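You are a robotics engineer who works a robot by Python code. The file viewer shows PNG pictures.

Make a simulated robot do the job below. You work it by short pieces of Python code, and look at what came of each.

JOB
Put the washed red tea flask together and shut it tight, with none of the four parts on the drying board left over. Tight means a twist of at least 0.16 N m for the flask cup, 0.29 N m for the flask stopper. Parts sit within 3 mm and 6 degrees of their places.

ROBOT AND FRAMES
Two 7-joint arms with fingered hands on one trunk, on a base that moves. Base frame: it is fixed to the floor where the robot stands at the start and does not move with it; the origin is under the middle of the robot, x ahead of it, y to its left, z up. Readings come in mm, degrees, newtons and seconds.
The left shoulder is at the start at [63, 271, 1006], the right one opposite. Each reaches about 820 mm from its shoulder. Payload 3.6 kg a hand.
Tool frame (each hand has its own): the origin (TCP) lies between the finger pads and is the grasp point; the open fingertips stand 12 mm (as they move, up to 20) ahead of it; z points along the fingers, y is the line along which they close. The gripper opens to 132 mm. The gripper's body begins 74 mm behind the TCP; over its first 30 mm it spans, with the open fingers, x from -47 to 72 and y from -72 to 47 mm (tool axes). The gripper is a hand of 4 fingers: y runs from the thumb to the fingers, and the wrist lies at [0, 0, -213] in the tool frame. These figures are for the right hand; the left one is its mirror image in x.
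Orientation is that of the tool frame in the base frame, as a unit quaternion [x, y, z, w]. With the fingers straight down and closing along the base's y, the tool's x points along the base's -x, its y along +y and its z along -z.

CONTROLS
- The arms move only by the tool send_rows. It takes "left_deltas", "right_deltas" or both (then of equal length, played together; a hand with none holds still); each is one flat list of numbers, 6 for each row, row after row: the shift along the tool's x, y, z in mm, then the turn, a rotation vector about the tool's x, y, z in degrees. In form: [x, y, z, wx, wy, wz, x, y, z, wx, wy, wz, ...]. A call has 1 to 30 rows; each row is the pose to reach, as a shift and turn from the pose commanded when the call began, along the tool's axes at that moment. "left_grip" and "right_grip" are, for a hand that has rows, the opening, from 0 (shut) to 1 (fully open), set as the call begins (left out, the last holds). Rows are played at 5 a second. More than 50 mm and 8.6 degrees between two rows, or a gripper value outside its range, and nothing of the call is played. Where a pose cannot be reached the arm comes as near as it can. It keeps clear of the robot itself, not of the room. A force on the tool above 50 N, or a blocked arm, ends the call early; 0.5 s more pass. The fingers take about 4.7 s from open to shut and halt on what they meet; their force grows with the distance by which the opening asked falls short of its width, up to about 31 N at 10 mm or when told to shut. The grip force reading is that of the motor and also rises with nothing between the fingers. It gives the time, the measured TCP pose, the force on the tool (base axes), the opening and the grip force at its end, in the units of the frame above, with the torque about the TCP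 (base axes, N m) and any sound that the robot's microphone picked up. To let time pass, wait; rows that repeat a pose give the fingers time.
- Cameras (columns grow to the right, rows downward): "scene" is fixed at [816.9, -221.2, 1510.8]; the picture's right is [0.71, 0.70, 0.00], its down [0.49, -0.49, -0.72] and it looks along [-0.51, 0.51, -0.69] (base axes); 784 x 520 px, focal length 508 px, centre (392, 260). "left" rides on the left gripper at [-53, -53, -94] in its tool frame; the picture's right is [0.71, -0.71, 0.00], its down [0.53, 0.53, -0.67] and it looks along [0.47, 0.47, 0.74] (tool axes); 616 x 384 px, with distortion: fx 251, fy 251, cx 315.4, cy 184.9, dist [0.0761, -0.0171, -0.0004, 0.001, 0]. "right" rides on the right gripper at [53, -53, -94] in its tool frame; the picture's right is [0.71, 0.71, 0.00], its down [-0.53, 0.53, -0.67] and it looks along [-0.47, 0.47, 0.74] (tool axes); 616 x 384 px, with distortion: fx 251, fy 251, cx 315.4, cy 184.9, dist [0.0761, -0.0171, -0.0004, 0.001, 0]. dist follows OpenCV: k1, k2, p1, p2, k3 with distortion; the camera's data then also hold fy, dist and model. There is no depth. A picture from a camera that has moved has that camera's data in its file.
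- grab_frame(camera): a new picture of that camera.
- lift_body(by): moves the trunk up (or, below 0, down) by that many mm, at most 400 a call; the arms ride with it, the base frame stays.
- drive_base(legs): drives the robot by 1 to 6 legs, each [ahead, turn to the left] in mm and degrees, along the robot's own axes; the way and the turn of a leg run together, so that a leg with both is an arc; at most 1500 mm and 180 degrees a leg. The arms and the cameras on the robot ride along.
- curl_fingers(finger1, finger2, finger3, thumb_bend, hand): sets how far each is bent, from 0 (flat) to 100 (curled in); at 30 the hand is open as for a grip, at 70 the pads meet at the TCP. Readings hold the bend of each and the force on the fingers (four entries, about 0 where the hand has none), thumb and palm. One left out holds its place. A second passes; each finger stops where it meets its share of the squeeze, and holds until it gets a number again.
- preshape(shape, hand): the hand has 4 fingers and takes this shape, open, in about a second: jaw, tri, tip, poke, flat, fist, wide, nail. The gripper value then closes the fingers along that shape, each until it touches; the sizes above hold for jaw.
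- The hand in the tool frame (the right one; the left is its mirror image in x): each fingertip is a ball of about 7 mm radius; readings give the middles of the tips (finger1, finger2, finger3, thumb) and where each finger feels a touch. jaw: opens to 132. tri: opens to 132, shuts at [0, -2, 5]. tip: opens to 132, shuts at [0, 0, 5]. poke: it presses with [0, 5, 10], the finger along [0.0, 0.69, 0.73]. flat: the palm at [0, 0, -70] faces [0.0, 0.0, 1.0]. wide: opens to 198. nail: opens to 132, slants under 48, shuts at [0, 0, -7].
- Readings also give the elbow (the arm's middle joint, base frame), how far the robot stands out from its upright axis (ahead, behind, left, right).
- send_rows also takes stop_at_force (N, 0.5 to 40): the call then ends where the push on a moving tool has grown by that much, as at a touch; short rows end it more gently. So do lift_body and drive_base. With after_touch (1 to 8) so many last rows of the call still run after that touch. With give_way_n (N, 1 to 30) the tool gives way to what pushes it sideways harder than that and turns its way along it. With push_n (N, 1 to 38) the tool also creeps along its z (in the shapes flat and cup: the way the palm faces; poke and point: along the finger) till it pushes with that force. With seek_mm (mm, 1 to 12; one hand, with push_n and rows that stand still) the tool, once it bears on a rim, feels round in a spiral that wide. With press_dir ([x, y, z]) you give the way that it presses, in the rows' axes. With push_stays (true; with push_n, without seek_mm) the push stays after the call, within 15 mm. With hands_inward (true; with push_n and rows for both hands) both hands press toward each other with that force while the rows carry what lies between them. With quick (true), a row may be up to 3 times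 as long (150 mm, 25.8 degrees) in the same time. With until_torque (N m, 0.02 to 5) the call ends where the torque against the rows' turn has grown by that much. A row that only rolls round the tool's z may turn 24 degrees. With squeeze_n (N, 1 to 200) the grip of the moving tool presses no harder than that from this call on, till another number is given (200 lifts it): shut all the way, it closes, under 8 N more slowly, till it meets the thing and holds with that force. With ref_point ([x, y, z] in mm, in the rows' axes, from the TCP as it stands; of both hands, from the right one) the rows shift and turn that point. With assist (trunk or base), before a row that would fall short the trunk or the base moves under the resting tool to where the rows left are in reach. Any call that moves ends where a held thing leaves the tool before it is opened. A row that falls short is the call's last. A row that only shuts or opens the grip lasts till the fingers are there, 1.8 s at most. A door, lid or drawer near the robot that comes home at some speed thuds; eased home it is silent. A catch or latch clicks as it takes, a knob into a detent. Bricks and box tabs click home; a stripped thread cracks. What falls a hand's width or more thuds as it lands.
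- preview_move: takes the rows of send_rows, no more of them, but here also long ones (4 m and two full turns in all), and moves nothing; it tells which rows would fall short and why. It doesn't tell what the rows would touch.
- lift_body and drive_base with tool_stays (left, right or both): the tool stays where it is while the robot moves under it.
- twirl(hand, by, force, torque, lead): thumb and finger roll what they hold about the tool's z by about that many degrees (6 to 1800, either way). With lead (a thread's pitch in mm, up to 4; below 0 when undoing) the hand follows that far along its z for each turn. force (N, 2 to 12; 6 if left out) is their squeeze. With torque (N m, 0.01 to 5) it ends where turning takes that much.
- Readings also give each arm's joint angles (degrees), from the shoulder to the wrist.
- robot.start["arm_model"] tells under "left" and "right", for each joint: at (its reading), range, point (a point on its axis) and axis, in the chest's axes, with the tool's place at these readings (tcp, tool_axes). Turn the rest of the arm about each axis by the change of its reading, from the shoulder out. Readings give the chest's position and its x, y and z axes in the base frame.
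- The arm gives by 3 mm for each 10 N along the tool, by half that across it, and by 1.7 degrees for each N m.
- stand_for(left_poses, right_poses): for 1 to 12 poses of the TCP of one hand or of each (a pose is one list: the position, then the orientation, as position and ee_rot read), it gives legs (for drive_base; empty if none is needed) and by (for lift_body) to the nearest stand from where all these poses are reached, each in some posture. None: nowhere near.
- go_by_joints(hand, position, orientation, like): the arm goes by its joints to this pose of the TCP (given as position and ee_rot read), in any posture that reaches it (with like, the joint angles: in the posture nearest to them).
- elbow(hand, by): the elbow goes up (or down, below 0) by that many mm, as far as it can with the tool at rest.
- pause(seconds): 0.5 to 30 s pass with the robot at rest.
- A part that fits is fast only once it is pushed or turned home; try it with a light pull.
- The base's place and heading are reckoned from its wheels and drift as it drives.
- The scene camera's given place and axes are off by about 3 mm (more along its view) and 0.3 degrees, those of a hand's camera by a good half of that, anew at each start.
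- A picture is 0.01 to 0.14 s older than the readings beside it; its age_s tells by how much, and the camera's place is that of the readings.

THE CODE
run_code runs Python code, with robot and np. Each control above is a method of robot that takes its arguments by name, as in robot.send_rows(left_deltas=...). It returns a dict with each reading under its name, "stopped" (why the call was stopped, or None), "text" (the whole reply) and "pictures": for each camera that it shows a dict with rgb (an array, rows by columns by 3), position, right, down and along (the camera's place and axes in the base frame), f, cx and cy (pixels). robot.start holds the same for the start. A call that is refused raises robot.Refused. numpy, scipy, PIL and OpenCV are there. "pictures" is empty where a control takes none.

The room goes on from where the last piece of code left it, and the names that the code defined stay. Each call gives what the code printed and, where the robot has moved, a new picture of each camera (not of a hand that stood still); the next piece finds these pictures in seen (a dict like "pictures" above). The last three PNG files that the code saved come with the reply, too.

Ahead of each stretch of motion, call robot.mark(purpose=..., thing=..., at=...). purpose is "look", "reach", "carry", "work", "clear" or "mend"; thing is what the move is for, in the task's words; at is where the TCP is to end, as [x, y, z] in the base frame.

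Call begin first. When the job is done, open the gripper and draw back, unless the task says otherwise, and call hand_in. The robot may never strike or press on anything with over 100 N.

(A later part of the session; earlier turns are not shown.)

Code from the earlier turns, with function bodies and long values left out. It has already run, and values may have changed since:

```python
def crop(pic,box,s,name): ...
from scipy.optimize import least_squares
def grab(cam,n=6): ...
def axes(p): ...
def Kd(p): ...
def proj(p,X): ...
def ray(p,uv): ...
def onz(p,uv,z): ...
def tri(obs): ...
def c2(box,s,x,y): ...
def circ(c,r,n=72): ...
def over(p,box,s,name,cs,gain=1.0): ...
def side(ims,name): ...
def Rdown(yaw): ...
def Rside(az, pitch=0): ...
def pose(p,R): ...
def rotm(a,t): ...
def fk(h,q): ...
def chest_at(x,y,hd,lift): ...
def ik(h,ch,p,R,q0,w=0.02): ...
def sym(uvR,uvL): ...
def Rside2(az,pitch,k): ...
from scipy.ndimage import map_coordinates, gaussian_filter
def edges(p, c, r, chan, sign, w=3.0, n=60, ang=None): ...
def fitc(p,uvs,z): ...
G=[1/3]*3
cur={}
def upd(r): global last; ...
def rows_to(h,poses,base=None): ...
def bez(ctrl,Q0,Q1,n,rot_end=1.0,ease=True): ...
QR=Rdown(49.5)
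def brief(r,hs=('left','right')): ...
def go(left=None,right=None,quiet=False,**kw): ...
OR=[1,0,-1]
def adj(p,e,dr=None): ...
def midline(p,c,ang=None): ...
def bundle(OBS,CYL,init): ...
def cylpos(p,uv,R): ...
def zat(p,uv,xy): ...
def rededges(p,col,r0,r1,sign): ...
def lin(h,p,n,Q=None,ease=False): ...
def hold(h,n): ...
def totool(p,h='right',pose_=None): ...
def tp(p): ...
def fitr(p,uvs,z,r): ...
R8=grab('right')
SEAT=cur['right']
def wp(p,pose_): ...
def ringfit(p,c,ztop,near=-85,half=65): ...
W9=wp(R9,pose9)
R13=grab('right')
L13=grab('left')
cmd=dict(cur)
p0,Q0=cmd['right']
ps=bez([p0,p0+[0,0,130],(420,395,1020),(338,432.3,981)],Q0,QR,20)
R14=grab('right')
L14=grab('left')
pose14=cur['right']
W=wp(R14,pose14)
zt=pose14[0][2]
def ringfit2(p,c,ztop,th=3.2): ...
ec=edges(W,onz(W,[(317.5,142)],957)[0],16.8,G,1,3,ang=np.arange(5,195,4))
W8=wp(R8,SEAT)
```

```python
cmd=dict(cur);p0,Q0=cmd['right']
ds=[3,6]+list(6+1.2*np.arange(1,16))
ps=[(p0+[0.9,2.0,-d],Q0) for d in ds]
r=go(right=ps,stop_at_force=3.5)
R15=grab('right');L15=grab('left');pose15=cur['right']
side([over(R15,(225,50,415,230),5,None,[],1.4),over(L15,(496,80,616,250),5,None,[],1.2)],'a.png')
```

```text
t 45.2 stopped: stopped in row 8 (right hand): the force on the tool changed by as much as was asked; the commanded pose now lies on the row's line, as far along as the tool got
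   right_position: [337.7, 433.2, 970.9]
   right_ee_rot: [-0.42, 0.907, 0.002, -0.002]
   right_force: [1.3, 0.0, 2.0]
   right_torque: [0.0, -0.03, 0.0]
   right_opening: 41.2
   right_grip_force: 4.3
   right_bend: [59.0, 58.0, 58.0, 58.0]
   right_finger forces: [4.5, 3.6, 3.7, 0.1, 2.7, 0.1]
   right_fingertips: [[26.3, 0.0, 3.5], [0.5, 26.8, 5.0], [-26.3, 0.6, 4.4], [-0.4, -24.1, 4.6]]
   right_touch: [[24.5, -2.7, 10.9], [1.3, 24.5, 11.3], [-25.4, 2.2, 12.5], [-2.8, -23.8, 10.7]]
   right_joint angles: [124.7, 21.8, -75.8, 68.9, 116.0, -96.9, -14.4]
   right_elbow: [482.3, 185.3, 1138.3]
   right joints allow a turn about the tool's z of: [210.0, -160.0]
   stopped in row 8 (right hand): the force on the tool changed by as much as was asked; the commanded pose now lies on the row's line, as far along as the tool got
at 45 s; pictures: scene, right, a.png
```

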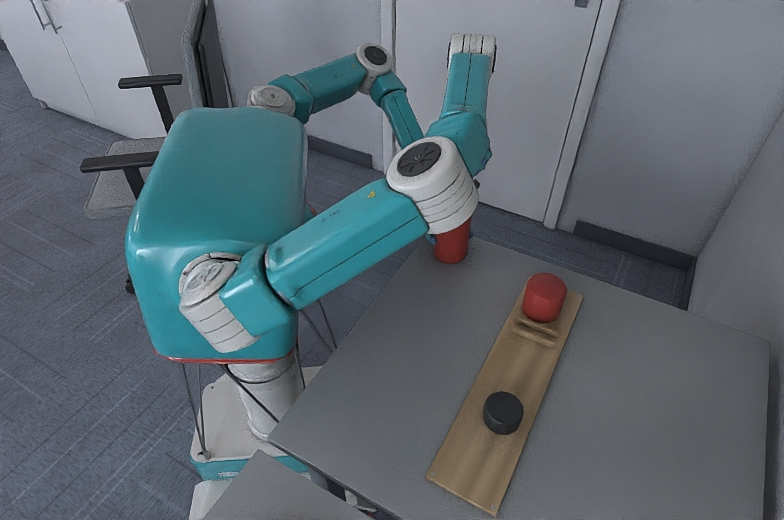

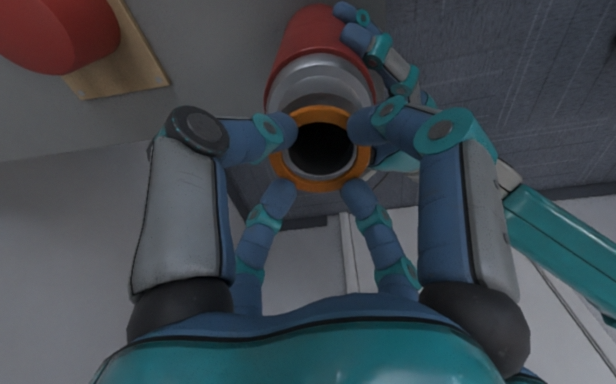

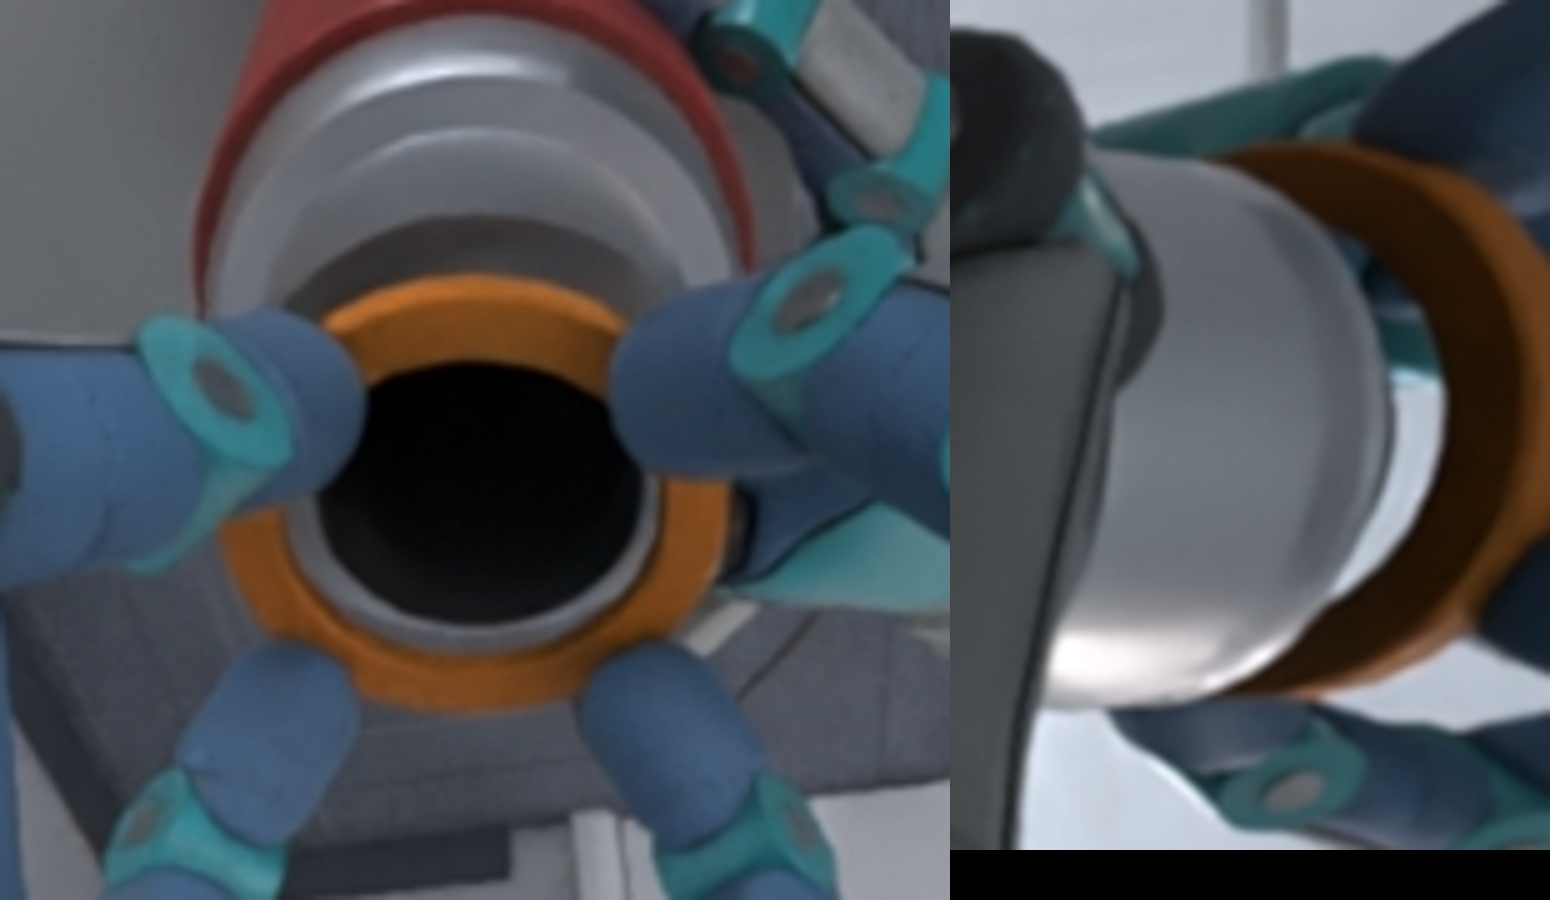

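```python
W=wp(R15,pose15);z=957.5
c=onz(W,[(320.5,149)],z)[0]
ec=edges(W,c,16.8,G,1,2.5,ang=np.arange(5,190,4));print('collar',fitc(W,ec,z),fitr(W,ec,z,16.85))
ei=edges(W,c+[0.5,1.5,0],19.3,OR,1,3,ang=np.arange(15,180,4));print('ring inner',fitc(W,ei,z),fitr(W,ei,z,19.3))
eo=edges(W,c+[0.5,1.5,0],25,OR,-1,3,ang=np.arange(-112,-58,3));print('ring outer near',fitr(W,eo,z+.5,25.2))
over(R15,(265,95,375,200),10,'a.png',[],1.6)
```

```text
collar (array([334.74, 430.54,  16.65]), np.float64(0.06), 47) (array([334.77, 430.29]), np.float64(0.06))
ring inner (array([335.26, 431.55,  19.91]), np.float64(0.16), 42) (array([335.21, 432.3 ]), np.float64(0.2))
ring outer near (array([335.4 , 431.72]), np.float64(0.03))
at 45 s; pictures: a.png
```

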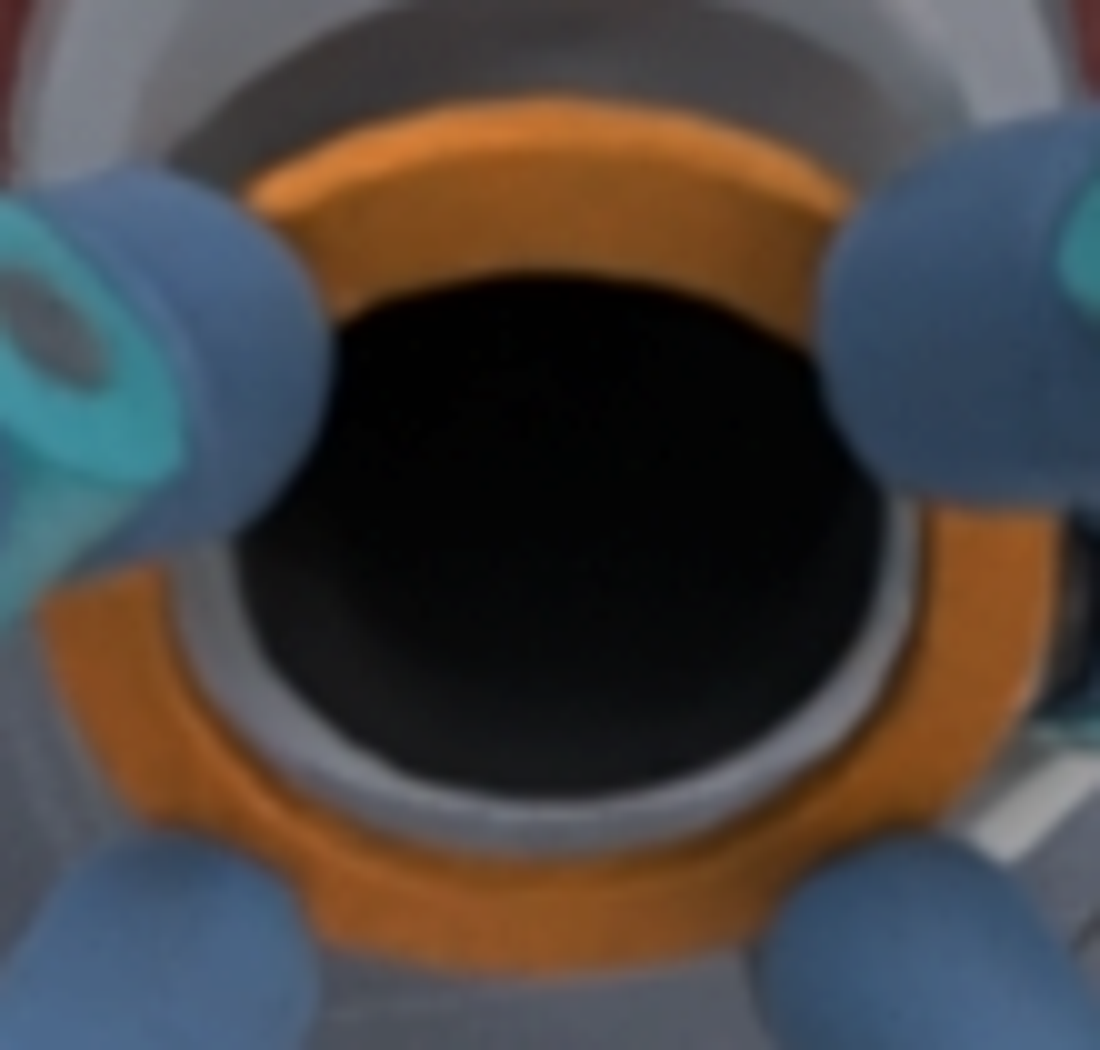

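```python
cmd=dict(cur);p0,Q0=cmd['right']
ps=[(p0+[-0.3,-0.9,0.7],Q0),(p0+[-0.5,-1.6,0.5],Q0)]+[(p0+[-0.5,-1.6,-1.1*i],Q0) for i in range(1,13)]
r=go(right=ps,stop_at_force=3.5)
R16=grab('right');L16=grab('left');pose16=cur['right']
side([over(R16,(225,50,415,230),5,None,[],1.4),over(L16,(496,80,616,250),5,None,[],1.2)],'a.png')
```

```text
t 48.4 stopped: stopped in row 13 (right hand): the force on the tool changed by as much as was asked; the commanded pose now lies on the row's line, as far along as the tool got
   right_position: [337.6, 431.3, 963.1]
   right_ee_rot: [-0.42, 0.907, 0.002, -0.001]
   right_force: [0.3, 0.2, 1.9]
   right_torque: [0.03, -0.04, -0.02]
   right_opening: 41.1
   right_grip_force: 5.1
   right_bend: [59.0, 58.0, 58.0, 58.0]
   right_finger forces: [3.8, 3.8, 4.5, 0.0, 2.6, 0.0]
   right_fingertips: [[26.3, 0.0, 3.5], [0.5, 26.8, 5.0], [-26.3, 0.6, 4.4], [-0.4, -24.1, 4.6]]
   right_touch: [[25.1, -1.6, 11.2], [1.8, 25.5, 11.2], [-25.4, 1.7, 11.5], [-1.3, -24.2, 10.9]]
   right_joint angles: [123.7, 22.1, -75.8, 70.8, 115.3, -96.0, -13.3]
   right_elbow: [483.4, 184.0, 1131.0]
   right joints allow a turn about the tool's z of: [210.0, -160.0]
   stopped in row 13 (right hand): the force on the tool changed by as much as was asked; the commanded pose now lies on the row's line, as far along as the tool got
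at 48 s; pictures: scene, right, a.png
```

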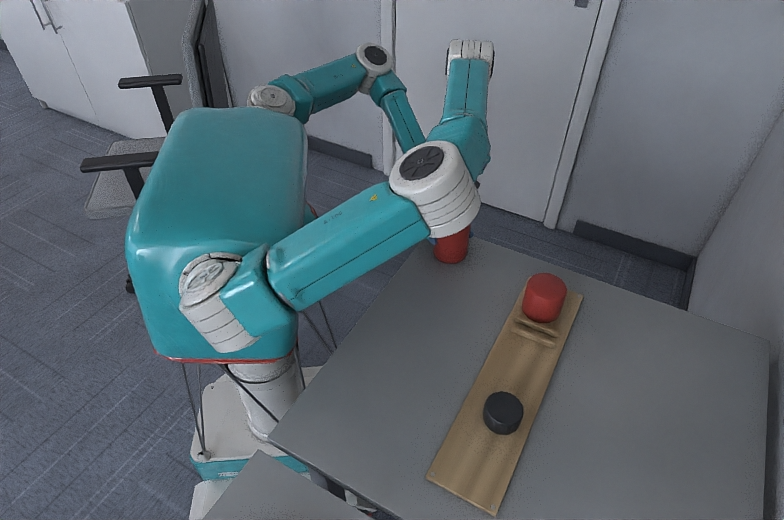

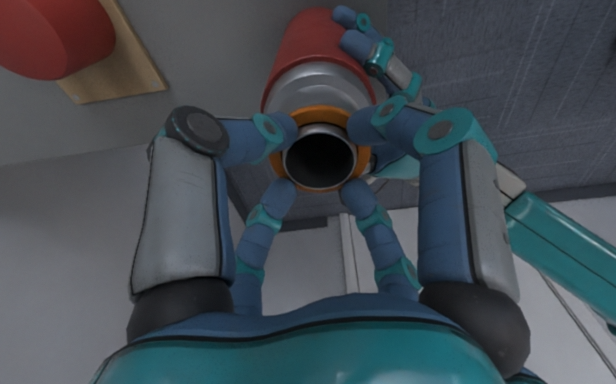

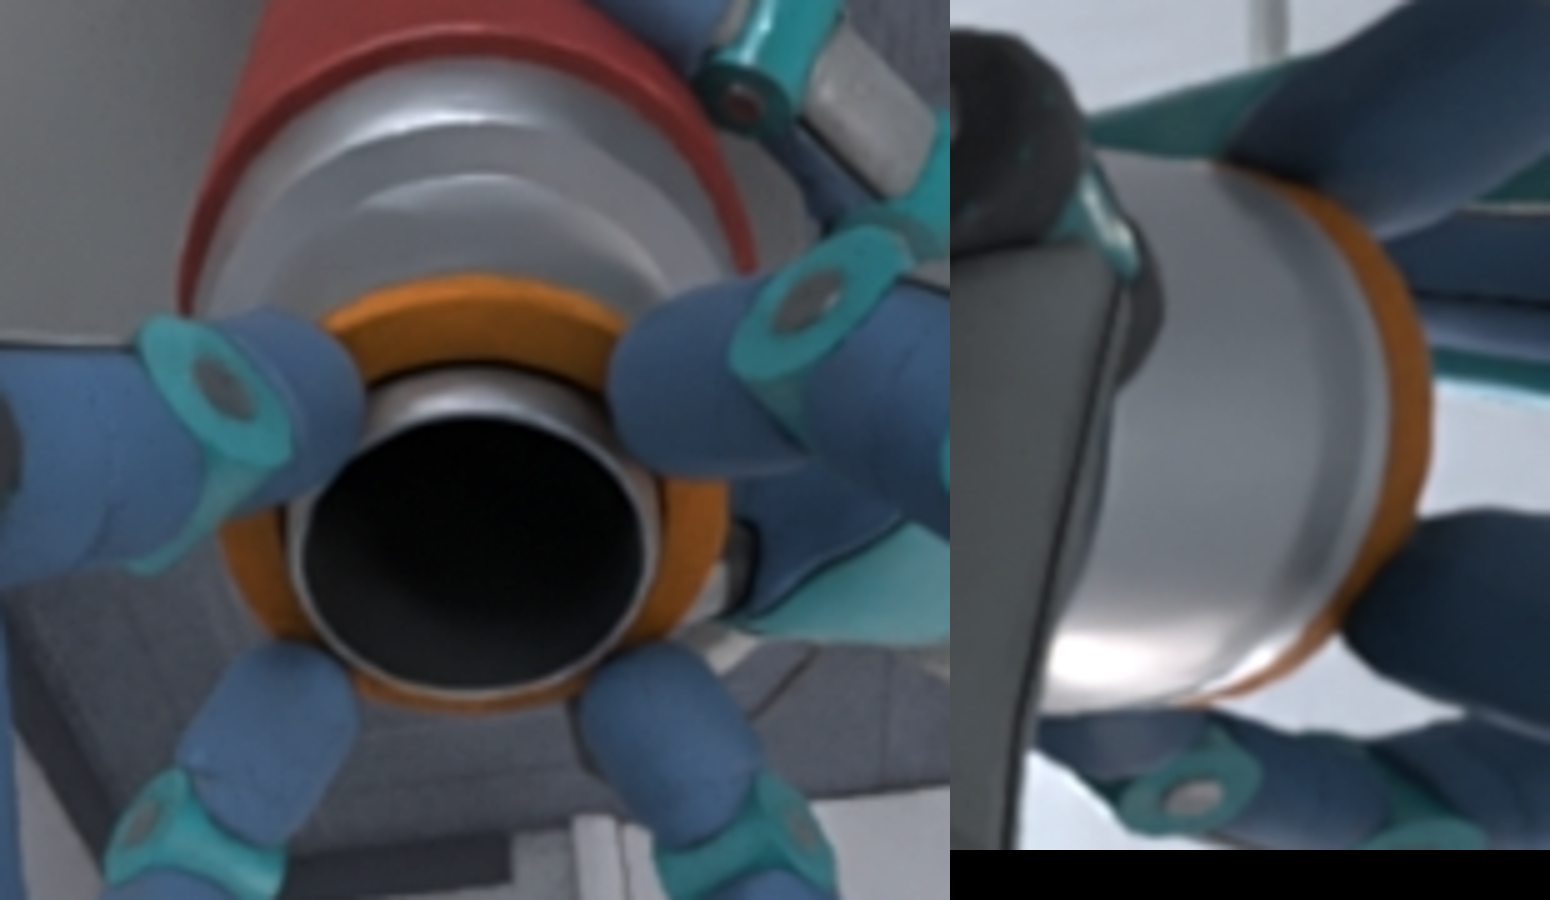

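```python
cmd=dict(cur);p0,Q0=cmd['right']
robot.mark(purpose='clear',thing='sealing ring',at=[float(v) for v in p0+[0,0,20]])
r=go(right=[(p0,Q0),(p0+[0,0,0.3],Q0),(p0+[0,0,2],Q0),(p0+[0,0,9],Q0),(p0+[0,0,22],Q0)],right_grip=0.6,quiet=True)
R17=grab('right');L17=grab('left');pose17=cur['right']
cmd=dict(cur);p0,Q0=cmd['right']
ps=bez([p0,p0+[50,-40,25],(648,190,960),(648,190,822)],Q0,QR,16)
robot.mark(purpose='reach',thing='flask stopper',at=[648,190,792])
r=go(right=ps)
S18=grab('scene');R18=grab('right');L18=grab('left');pose18=cur['right']
side([over(R17,(245,30,395,210),5,None,[],1.4),over(L18,(496,80,616,250),5,None,[],1.2)],'a.png')
side([over(R18,(245,50,395,230),5,None,[],2.2),over(S18,(420,155,500,235),8,None,[],1.3)],'b.png')
```

```text
t 54.2 stopped: None
   right_position: [647.1, 188.1, 825.2]
   right_ee_rot: [-0.417, 0.909, 0.0, 0.002]
   right_force: [-1.3, 0.5, 0.6]
   right_torque: [0.01, -0.02, 0.0]
   right_opening: 79.5
   right_grip_force: 0.0
   right_bend: [46.0, 46.0, 46.0, 46.0]
   right_finger forces: [0.0, 0.1, 0.0, 0.1, 0.0, 0.0]
   right_fingertips: [[46.0, -0.5, 4.9], [0.2, 45.9, 5.9], [-45.8, 0.1, 5.6], [0.0, -47.7, 5.1]]
   right_joint angles: [93.8, 82.9, -79.9, 110.8, 102.2, -84.1, -42.3]
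   right_elbow: [654.7, -100.4, 1061.1]
   right joints allow a turn about the tool's z of: [210.0, -130.0]
at 54 s; pictures: scene, right, a.png, b.png
```

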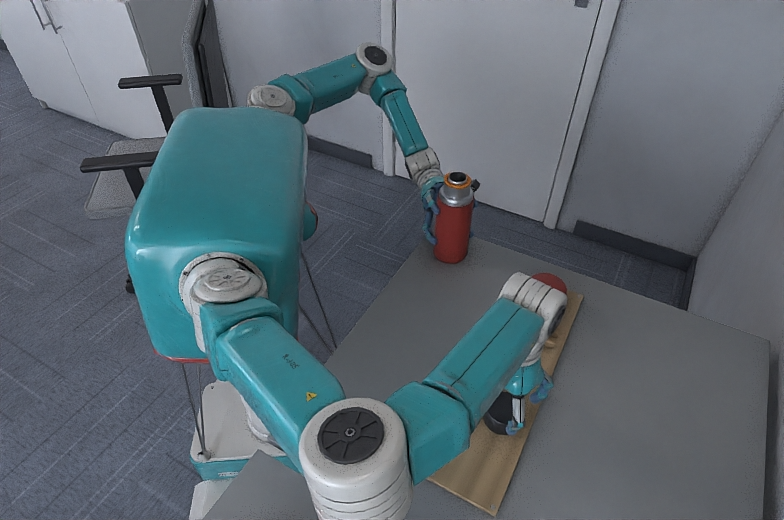

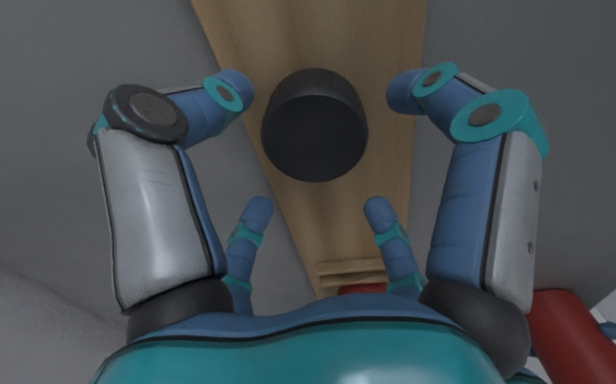

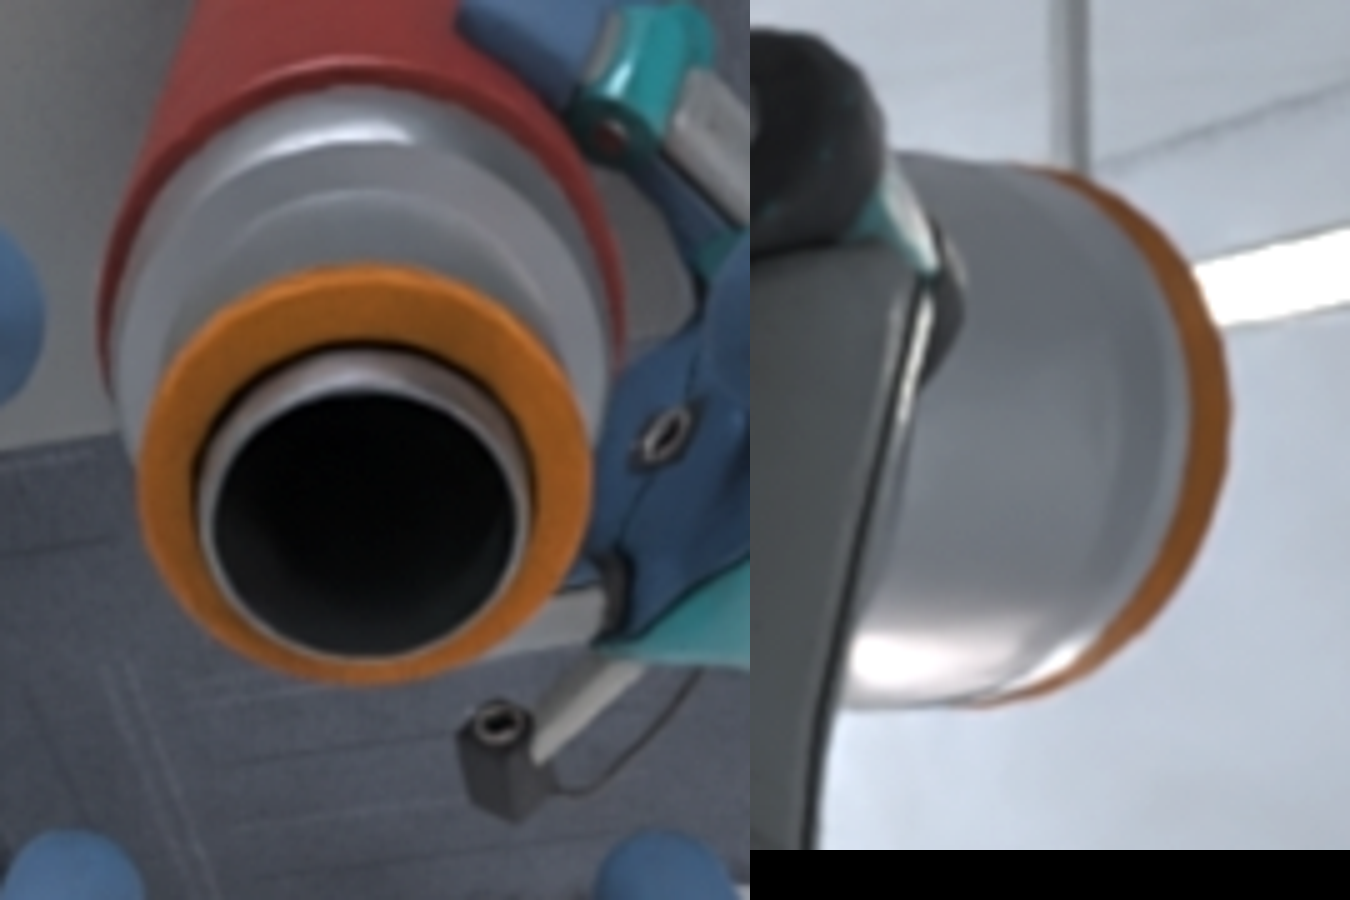

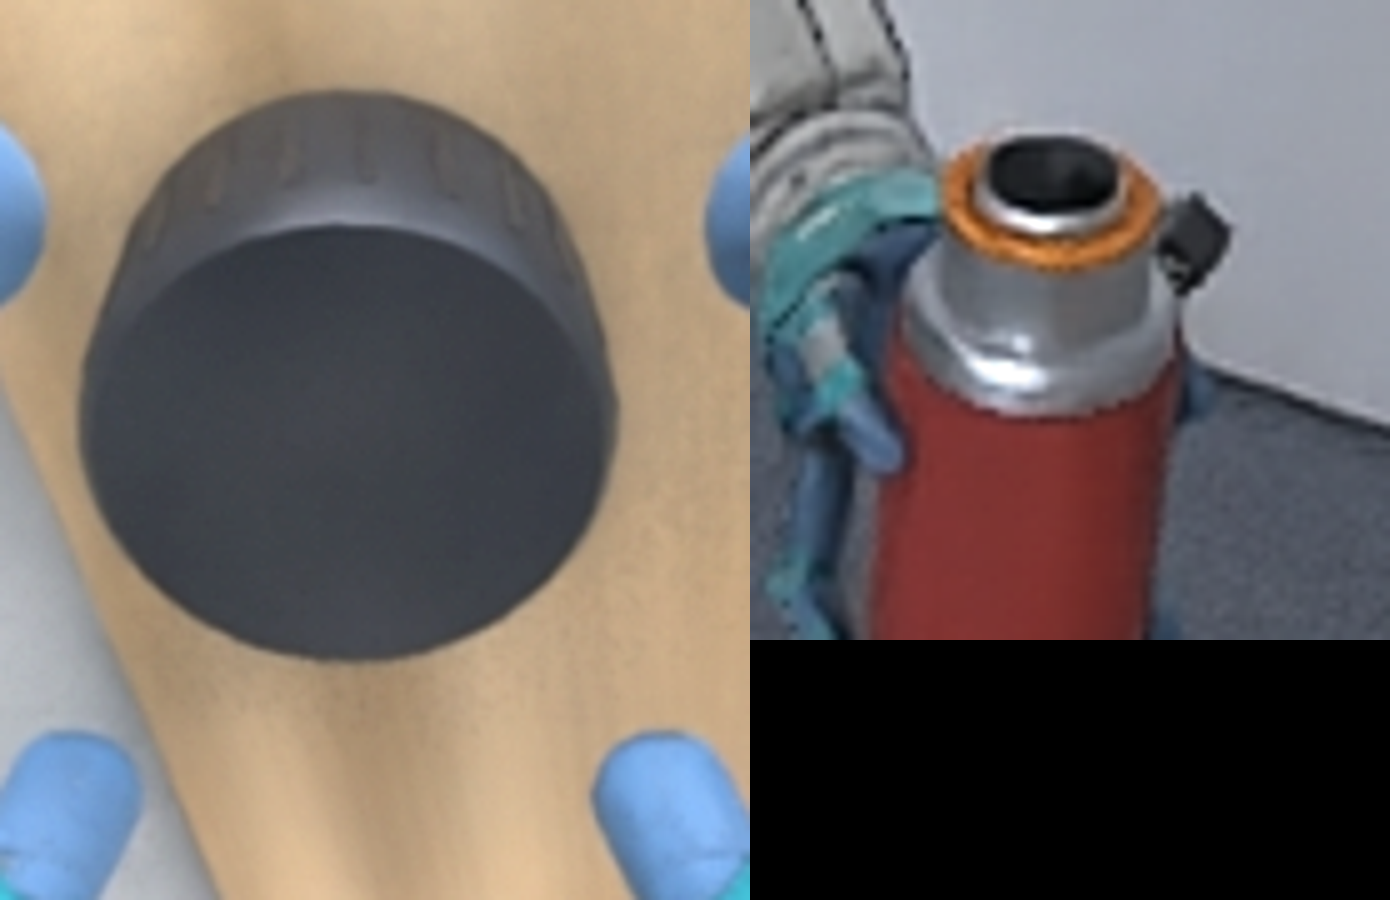

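```python
def cylfit(p,c,zb,h,r,near,chan,sign,hb=55,ht=85):
    Eb=edges(p,(c[0],c[1],zb),r,chan,sign,5,ang=np.arange(near-hb,near+hb+1,4))
    Et=edges(p,(c[0],c[1],zb+h),r,chan,sign,5,ang=np.arange(near+180-ht,near+180+ht+1,4))
    def res(x): return np.r_[np.linalg.norm(onz(p,Eb,zb)[:,:2]-x[:2],axis=1)-x[2],np.linalg.norm(onz(p,Et,zb+x[3])[:,:2]-x[:2],axis=1)-x[2]]
    s=least_squares(res,[c[0],c[1],r,h],loss='soft_l1',f_scale=.3);return s.x,np.median(np.abs(s.fun)),len(Eb),len(Et)
W=wp(R18,pose18)
c=onz(W,[(314.5,138)],800)[0];print(c)
for zb in(767,770,773): print(zb,cylfit(W,c,zb,28,29,-85.5,[1,0,0],1))
print(pose18[1].apply([0,0,1]),pose18[1].apply([1.75,1.06,0]))
```

```text
[647.3  186.07 800.  ]
767 (array([646.96, 195.19,  34.36,  13.23]), np.float64(0.6183969943344252), 28, 33)
770 (array([647.44, 188.55,  28.96,  30.4 ]), np.float64(0.12193416029824533), 28, 43)
773 (array([647.55, 186.87,  28.24,  30.14]), np.float64(0.11000608513869992), 28, 43)
[ 0.  0. -1.] [-1.94 -0.64 -0.01]
at 54 s; pictures: none, as the robot has not moved
```

```python
cmd=dict(cur);p0,Q0=cmd['right']
ps=bez([p0,(649.1,189.6,815),(649.1,189.6,793)],Q0,QR,4)
r=go(right=ps,right_grip=0.52,quiet=True)
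r=go(right=hold('right',5),right_grip=0.0,squeeze_n=200)
R19=grab('right');pose19=cur['right']
W=wp(R19,pose19)
print(cylfit(W,(647.5,188.5),770.5,30,29,-85.5,[1,0,0],1,hb=25,ht=25))
over(R19,(215,60,425,250),5,'a.png',[],2.0)
```

```text
t 57.8 stopped: None
   right_position: [649.3, 189.8, 791.1]
   right_ee_rot: [-0.417, 0.909, 0.0, 0.002]
   right_force: [0.2, -0.3, 0.5]
   right_mean force: [-0.03, -0.02, 0.06]
   right_torque: [0.02, 0.02, 0.0]
   right_opening: 53.9
   right_grip_force: 30.5
   right_bend: [55.0, 54.0, 54.0, 54.0]
   right_finger forces: [27.0, 27.8, 27.3, 0.1, 30.4, 0.0]
   right_fingertips: [[31.6, -0.7, 4.0], [-0.3, 32.8, 5.2], [-33.2, 0.4, 4.7], [0.1, -32.8, 4.2]]
   right_touch: [[29.0, 0.4, 5.0], [0.2, 30.8, 5.5], [-30.0, 0.6, 5.0], [-0.1, -28.7, 4.3]]
   right_joint angles: [90.1, 81.5, -81.1, 110.8, 98.9, -80.4, -41.9]
   right_elbow: [656.8, -98.4, 1048.4]
   right joints allow a turn about the tool's z of: [210.0, -130.0]
(array([646.61, 187.52,  28.8 ,  31.49]), np.float64(0.062437215430410475), 13, 13)
at 58 s; pictures: scene, right, a.png
```

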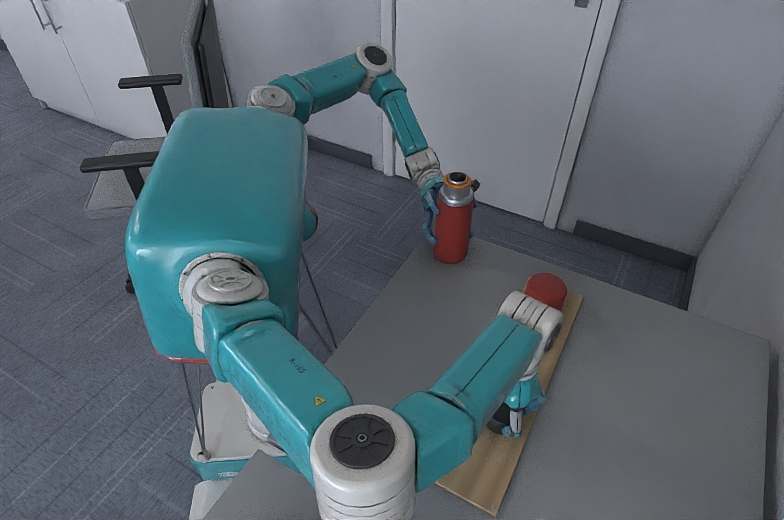

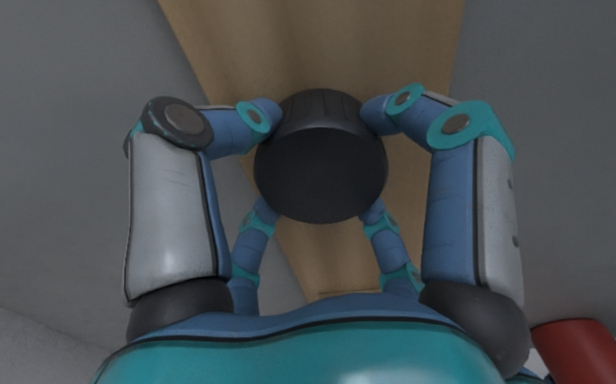

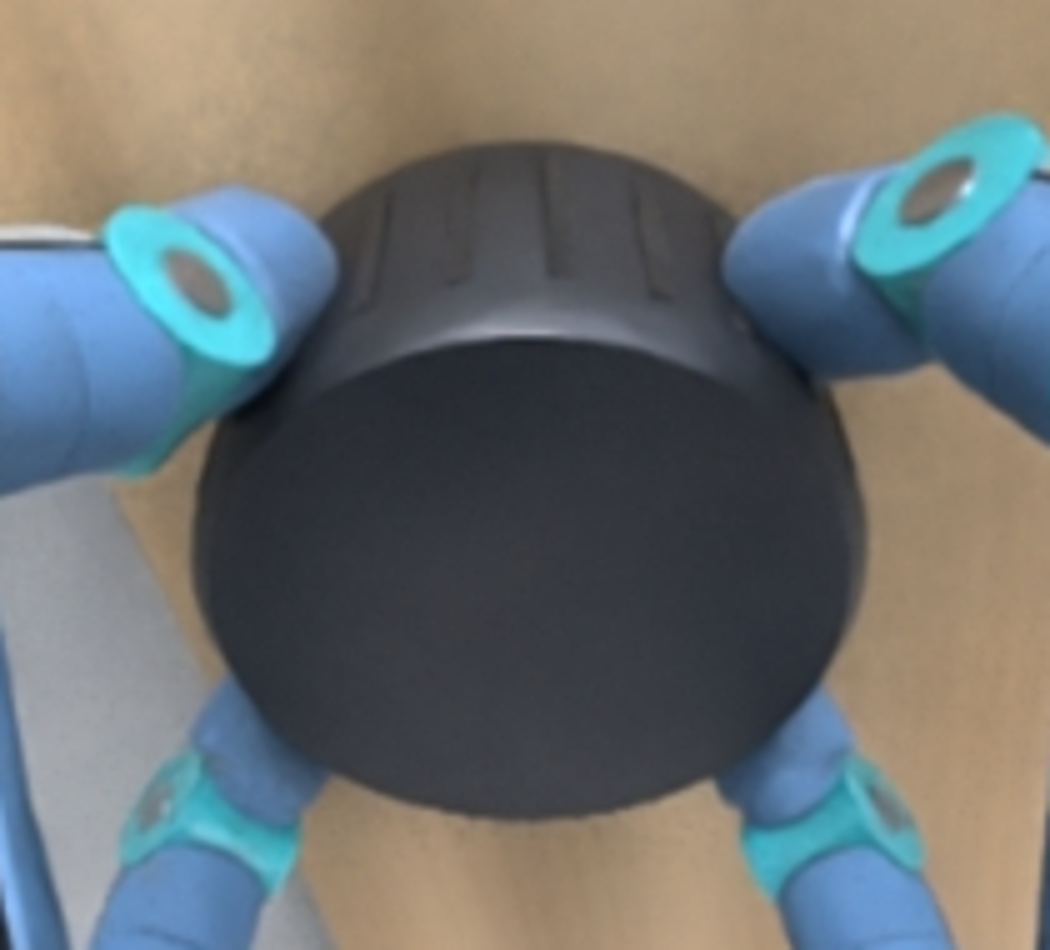

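```python
cmd=dict(cur);p0,Q0=cmd['right']
QW=Rdown(49.5+148)
ps=bez([p0,p0+[0,0,150],(430,365,1030),(337.7,431.8,990)],Q0,QW,24)
pv=robot.preview_move(right_deltas=rows_to('right',ps));print(pv['text'])
if 'short' not in pv['text']:
    robot.mark(purpose='carry',thing='flask stopper',at=[337.7,431.8,955])
    r=go(right=ps)
    R20=grab('right');L20=grab('left');pose20=cur['right']
    side([over(R20,(225,30,415,230),5,None,[],1.5),over(L20,(496,80,616,250),5,None,[],1.2)],'a.png')
```

```text
every row is in reach
right fingertips at the last pose, as now bent (base frame): [[368.0, 441.0, 985.0], [347.0, 400.0, 984.0], [306.0, 421.0, 985.0], [328.0, 462.0, 985.0]]
t 63.1 stopped: None
   right_position: [338.4, 430.3, 989.9]
   right_ee_rot: [0.988, 0.153, -0.001, 0.002]
   right_force: [-0.5, 1.2, -0.1]
   right_torque: [-0.03, -0.01, 0.02]
   right_opening: 53.9
   right_grip_force: 31.6
   right_bend: [55.0, 54.0, 55.0, 54.0]
   right_finger forces: [26.9, 27.7, 27.2, 0.0, 30.1, 0.0]
   right_fingertips: [[31.6, -0.7, 4.0], [-0.3, 32.8, 5.2], [-33.2, 0.4, 4.7], [0.1, -32.8, 4.2]]
   right_touch: [[29.3, -0.9, 4.2], [0.1, 29.6, 5.3], [-30.0, 0.4, 4.1], [0.0, -28.9, 4.0]]
   right_joint angles: [121.8, 19.7, -66.3, 66.1, 109.5, -104.8, -161.0]
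   right_elbow: [477.6, 194.4, 1123.0]
   right joints allow a turn about the tool's z of: [360.0, -10.0]
at 63 s; pictures: scene, right, a.png
```

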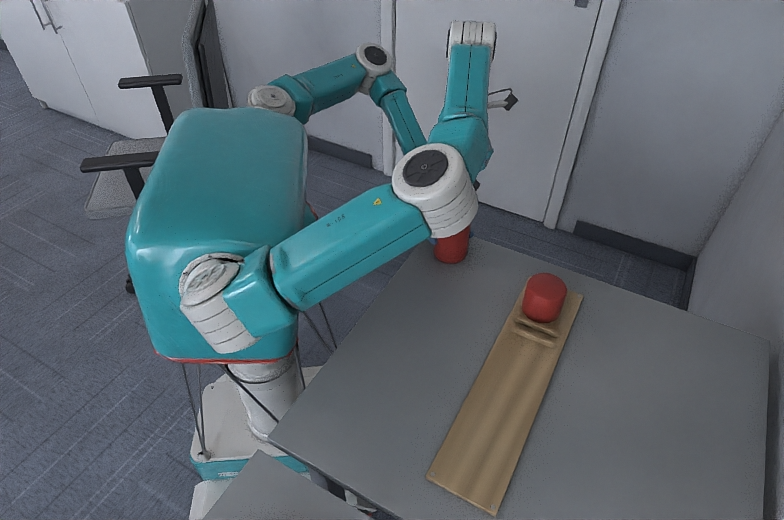

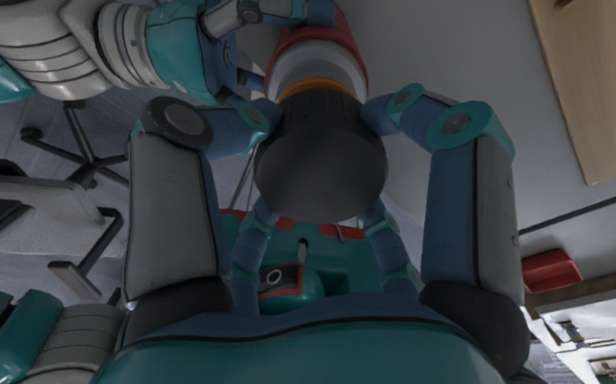

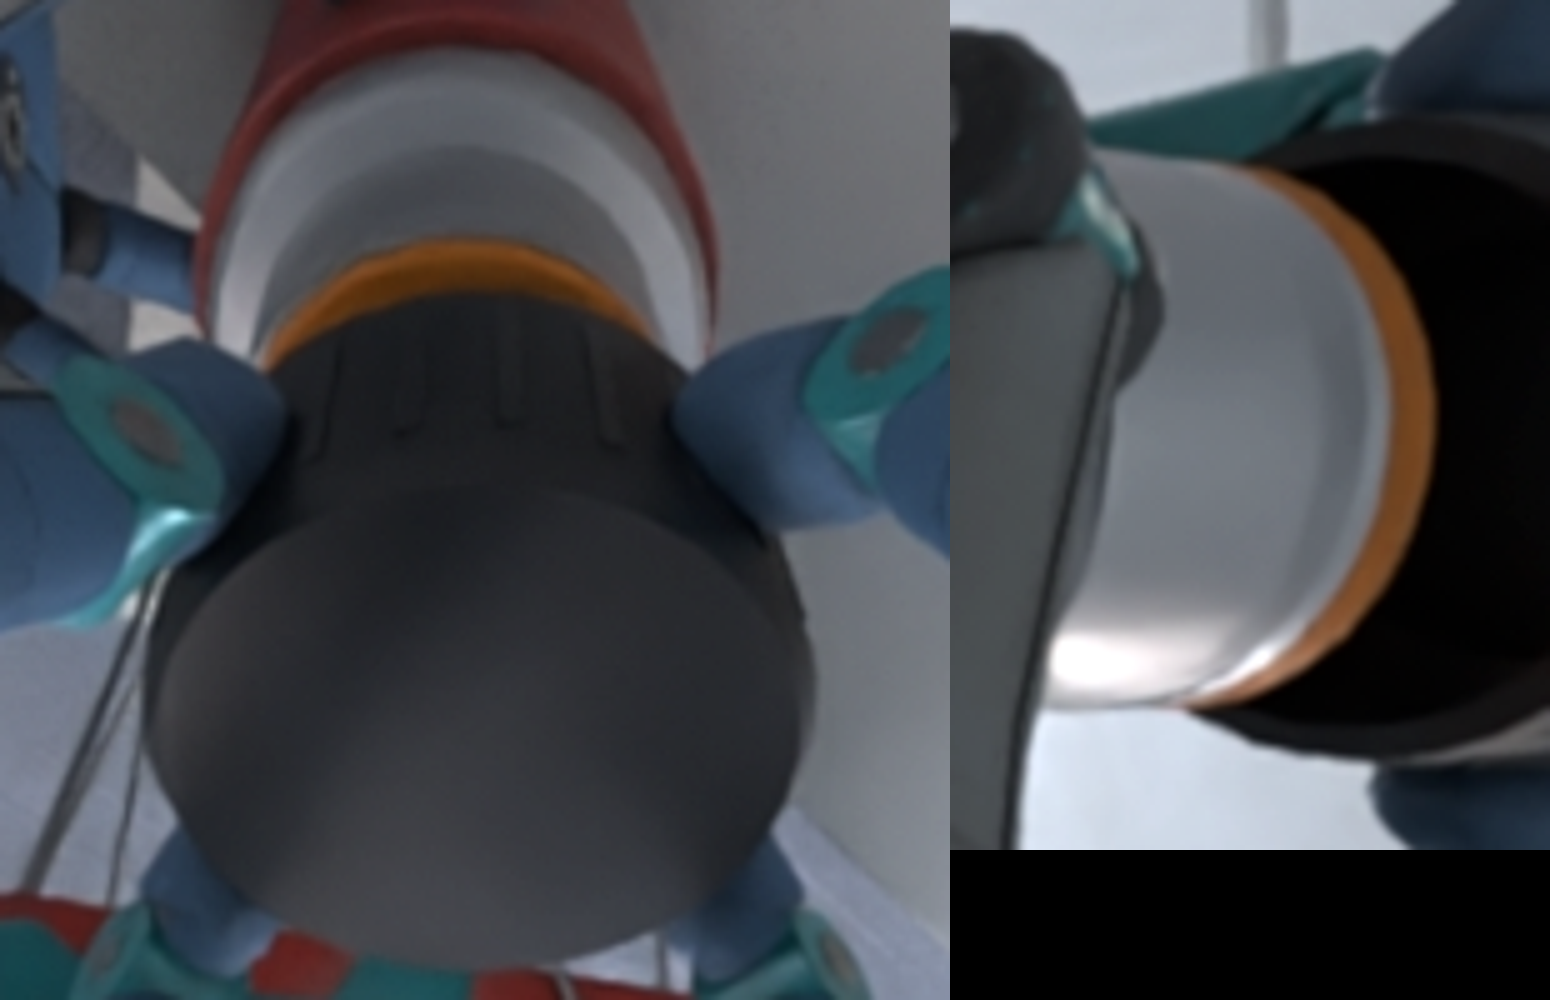

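```python
def vedge(p,col,r0,r1,sign,chan=G):
    im=p['rgb'][:,col-2:col+3].astype(float).mean(1)@np.array(chan,float)
    ys=np.linspace(r0,r1,200);vv=map_coordinates(im,[ys],order=3);return (col,ys[np.argmax(sign*np.gradient(vv))])
nk=[vedge(L18,536,106,116,-1),vedge(L18,530,216,226,1)];print(nk)
stp=[(592,103.3),vedge(L20,574,226,236,1)];print(stp)
cn=cylpos(L20,nk,25.0);cs=cylpos(L20,stp,28.8);u=cn-L20['position'][:2];u/=np.linalg.norm(u);latL=np.array([-u[1],u[0]])
print('neck',cn,'stopper',cs,'lat',latL,(cs-cn)@latL,'depth',(cs-cn)@u)
W=wp(R20,pose20);zt=pose20[0][2];near=-85.5+148
latR=np.array([np.cos(np.radians(near-90)),np.sin(np.radians(near-90))])
er=edges(W,(339,433,911),32.5,[1,-1,0],1,4,ang=np.arange(near-75,near+76,4));a=fitc(W,er,911);print('red',a,fitr(W,er,911,33.3))
eo=edges(W,(339,433,948),25.2,OR,-1,4,ang=np.arange(near-50,near+51,4));print('ring',fitc(W,eo,948.5),fitr(W,eo,948.5,25.2))
es=edges(W,(339,432,zt-21),28.8,OR,1,4,ang=np.arange(near-30,near+31,3));b=fitr(W,es,zt-21,28.8);print('stopper bottom',b)
print('lat',latR,(b[0]-a[0][:2])@latR)
tl=pose19[1].inv().apply(np.array([646.61,187.52,770.5])-pose19[0]);print(tl,pose20[0]+pose20[1].apply(tl))
print(pose20[1].apply([0,0,1]))
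```

```text
[(536, np.float64(111.17587939698493)), (530, np.float64(221.47738693467338))]
[(592, 103.3), (574, np.float64(231.32663316582915))]
neck [337.39 435.76] stopper [337.18 434.17] lat [0.93 0.37] -0.7797774004677548 depth 1.4093115474920999
red (array([340.38, 432.39,  33.93]), np.float64(0.16), 38) (array([340.77, 433.09]), np.float64(0.24))
ring (array([340.83, 431.35,  25.81]), np.float64(0.09), 26) (array([341.11, 431.98]), np.float64(0.06))
stopper bottom (array([341.7 , 430.79]), np.float64(0.08))
lat [ 0.89 -0.46] 1.9007330444451256
[ 3.56  0.59 20.59] [341.94 430.73 969.31]
[-0. -0. -1.]
at 63 s; pictures: none, as the robot has not moved
```

```python
cmd=dict(cur);p0,Q0=cmd['right']
ds=[4,8,12]+list(12+1.5*np.arange(1,21))
ps=[(p0+[-0.4,2.2,-d],Q0) for d in ds]
r=go(right=ps,stop_at_force=4.0)
print(r['left_force'],r['left_torque'])
R21=grab('right');L21=grab('left');pose21=cur['right']
side([over(R21,(225,30,415,230),5,None,[],1.5),over(L21,(496,80,616,250),5,None,[],1.4)],'a.png')
```

```text
t 65.5 stopped: stopped in row 9 (right hand): the force on the tool changed by as much as was asked; the commanded pose now lies on the row's line, as far along as the tool got
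   right_position: [336.4, 433.9, 973.0]
   right_ee_rot: [0.988, 0.153, -0.002, 0.002]
   right_force: [-0.5, -0.5, -0.2]
   right_torque: [0.0, -0.02, 0.01]
   right_opening: 54.0
   right_grip_force: 31.2
   right_bend: [55.0, 54.0, 54.0, 54.0]
   right_finger forces: [27.8, 28.6, 27.6, 0.1, 30.6, 0.0]
   right_fingertips: [[31.6, -0.7, 4.0], [-0.3, 32.8, 5.2], [-33.2, 0.4, 4.7], [0.1, -32.8, 4.2]]
   right_touch: [[28.6, 0.0, 3.9], [0.1, 29.4, 4.8], [-29.5, -0.2, 4.0], [0.4, -28.8, 4.7]]
   right_joint angles: [120.0, 19.4, -66.6, 67.9, 108.3, -103.4, -159.9]
   right_elbow: [480.0, 196.5, 1112.0]
   right joints allow a turn about the tool's z of: [360.0, -10.0]
   stopped in row 9 (right hand): the force on the tool changed by as much as was asked; the commanded pose now lies on the row's line, as far along as the tool got
[-0.1, -0.8, 1.8] [-0.05, -0.08, -0.03]
at 65 s; pictures: scene, right, a.png
```

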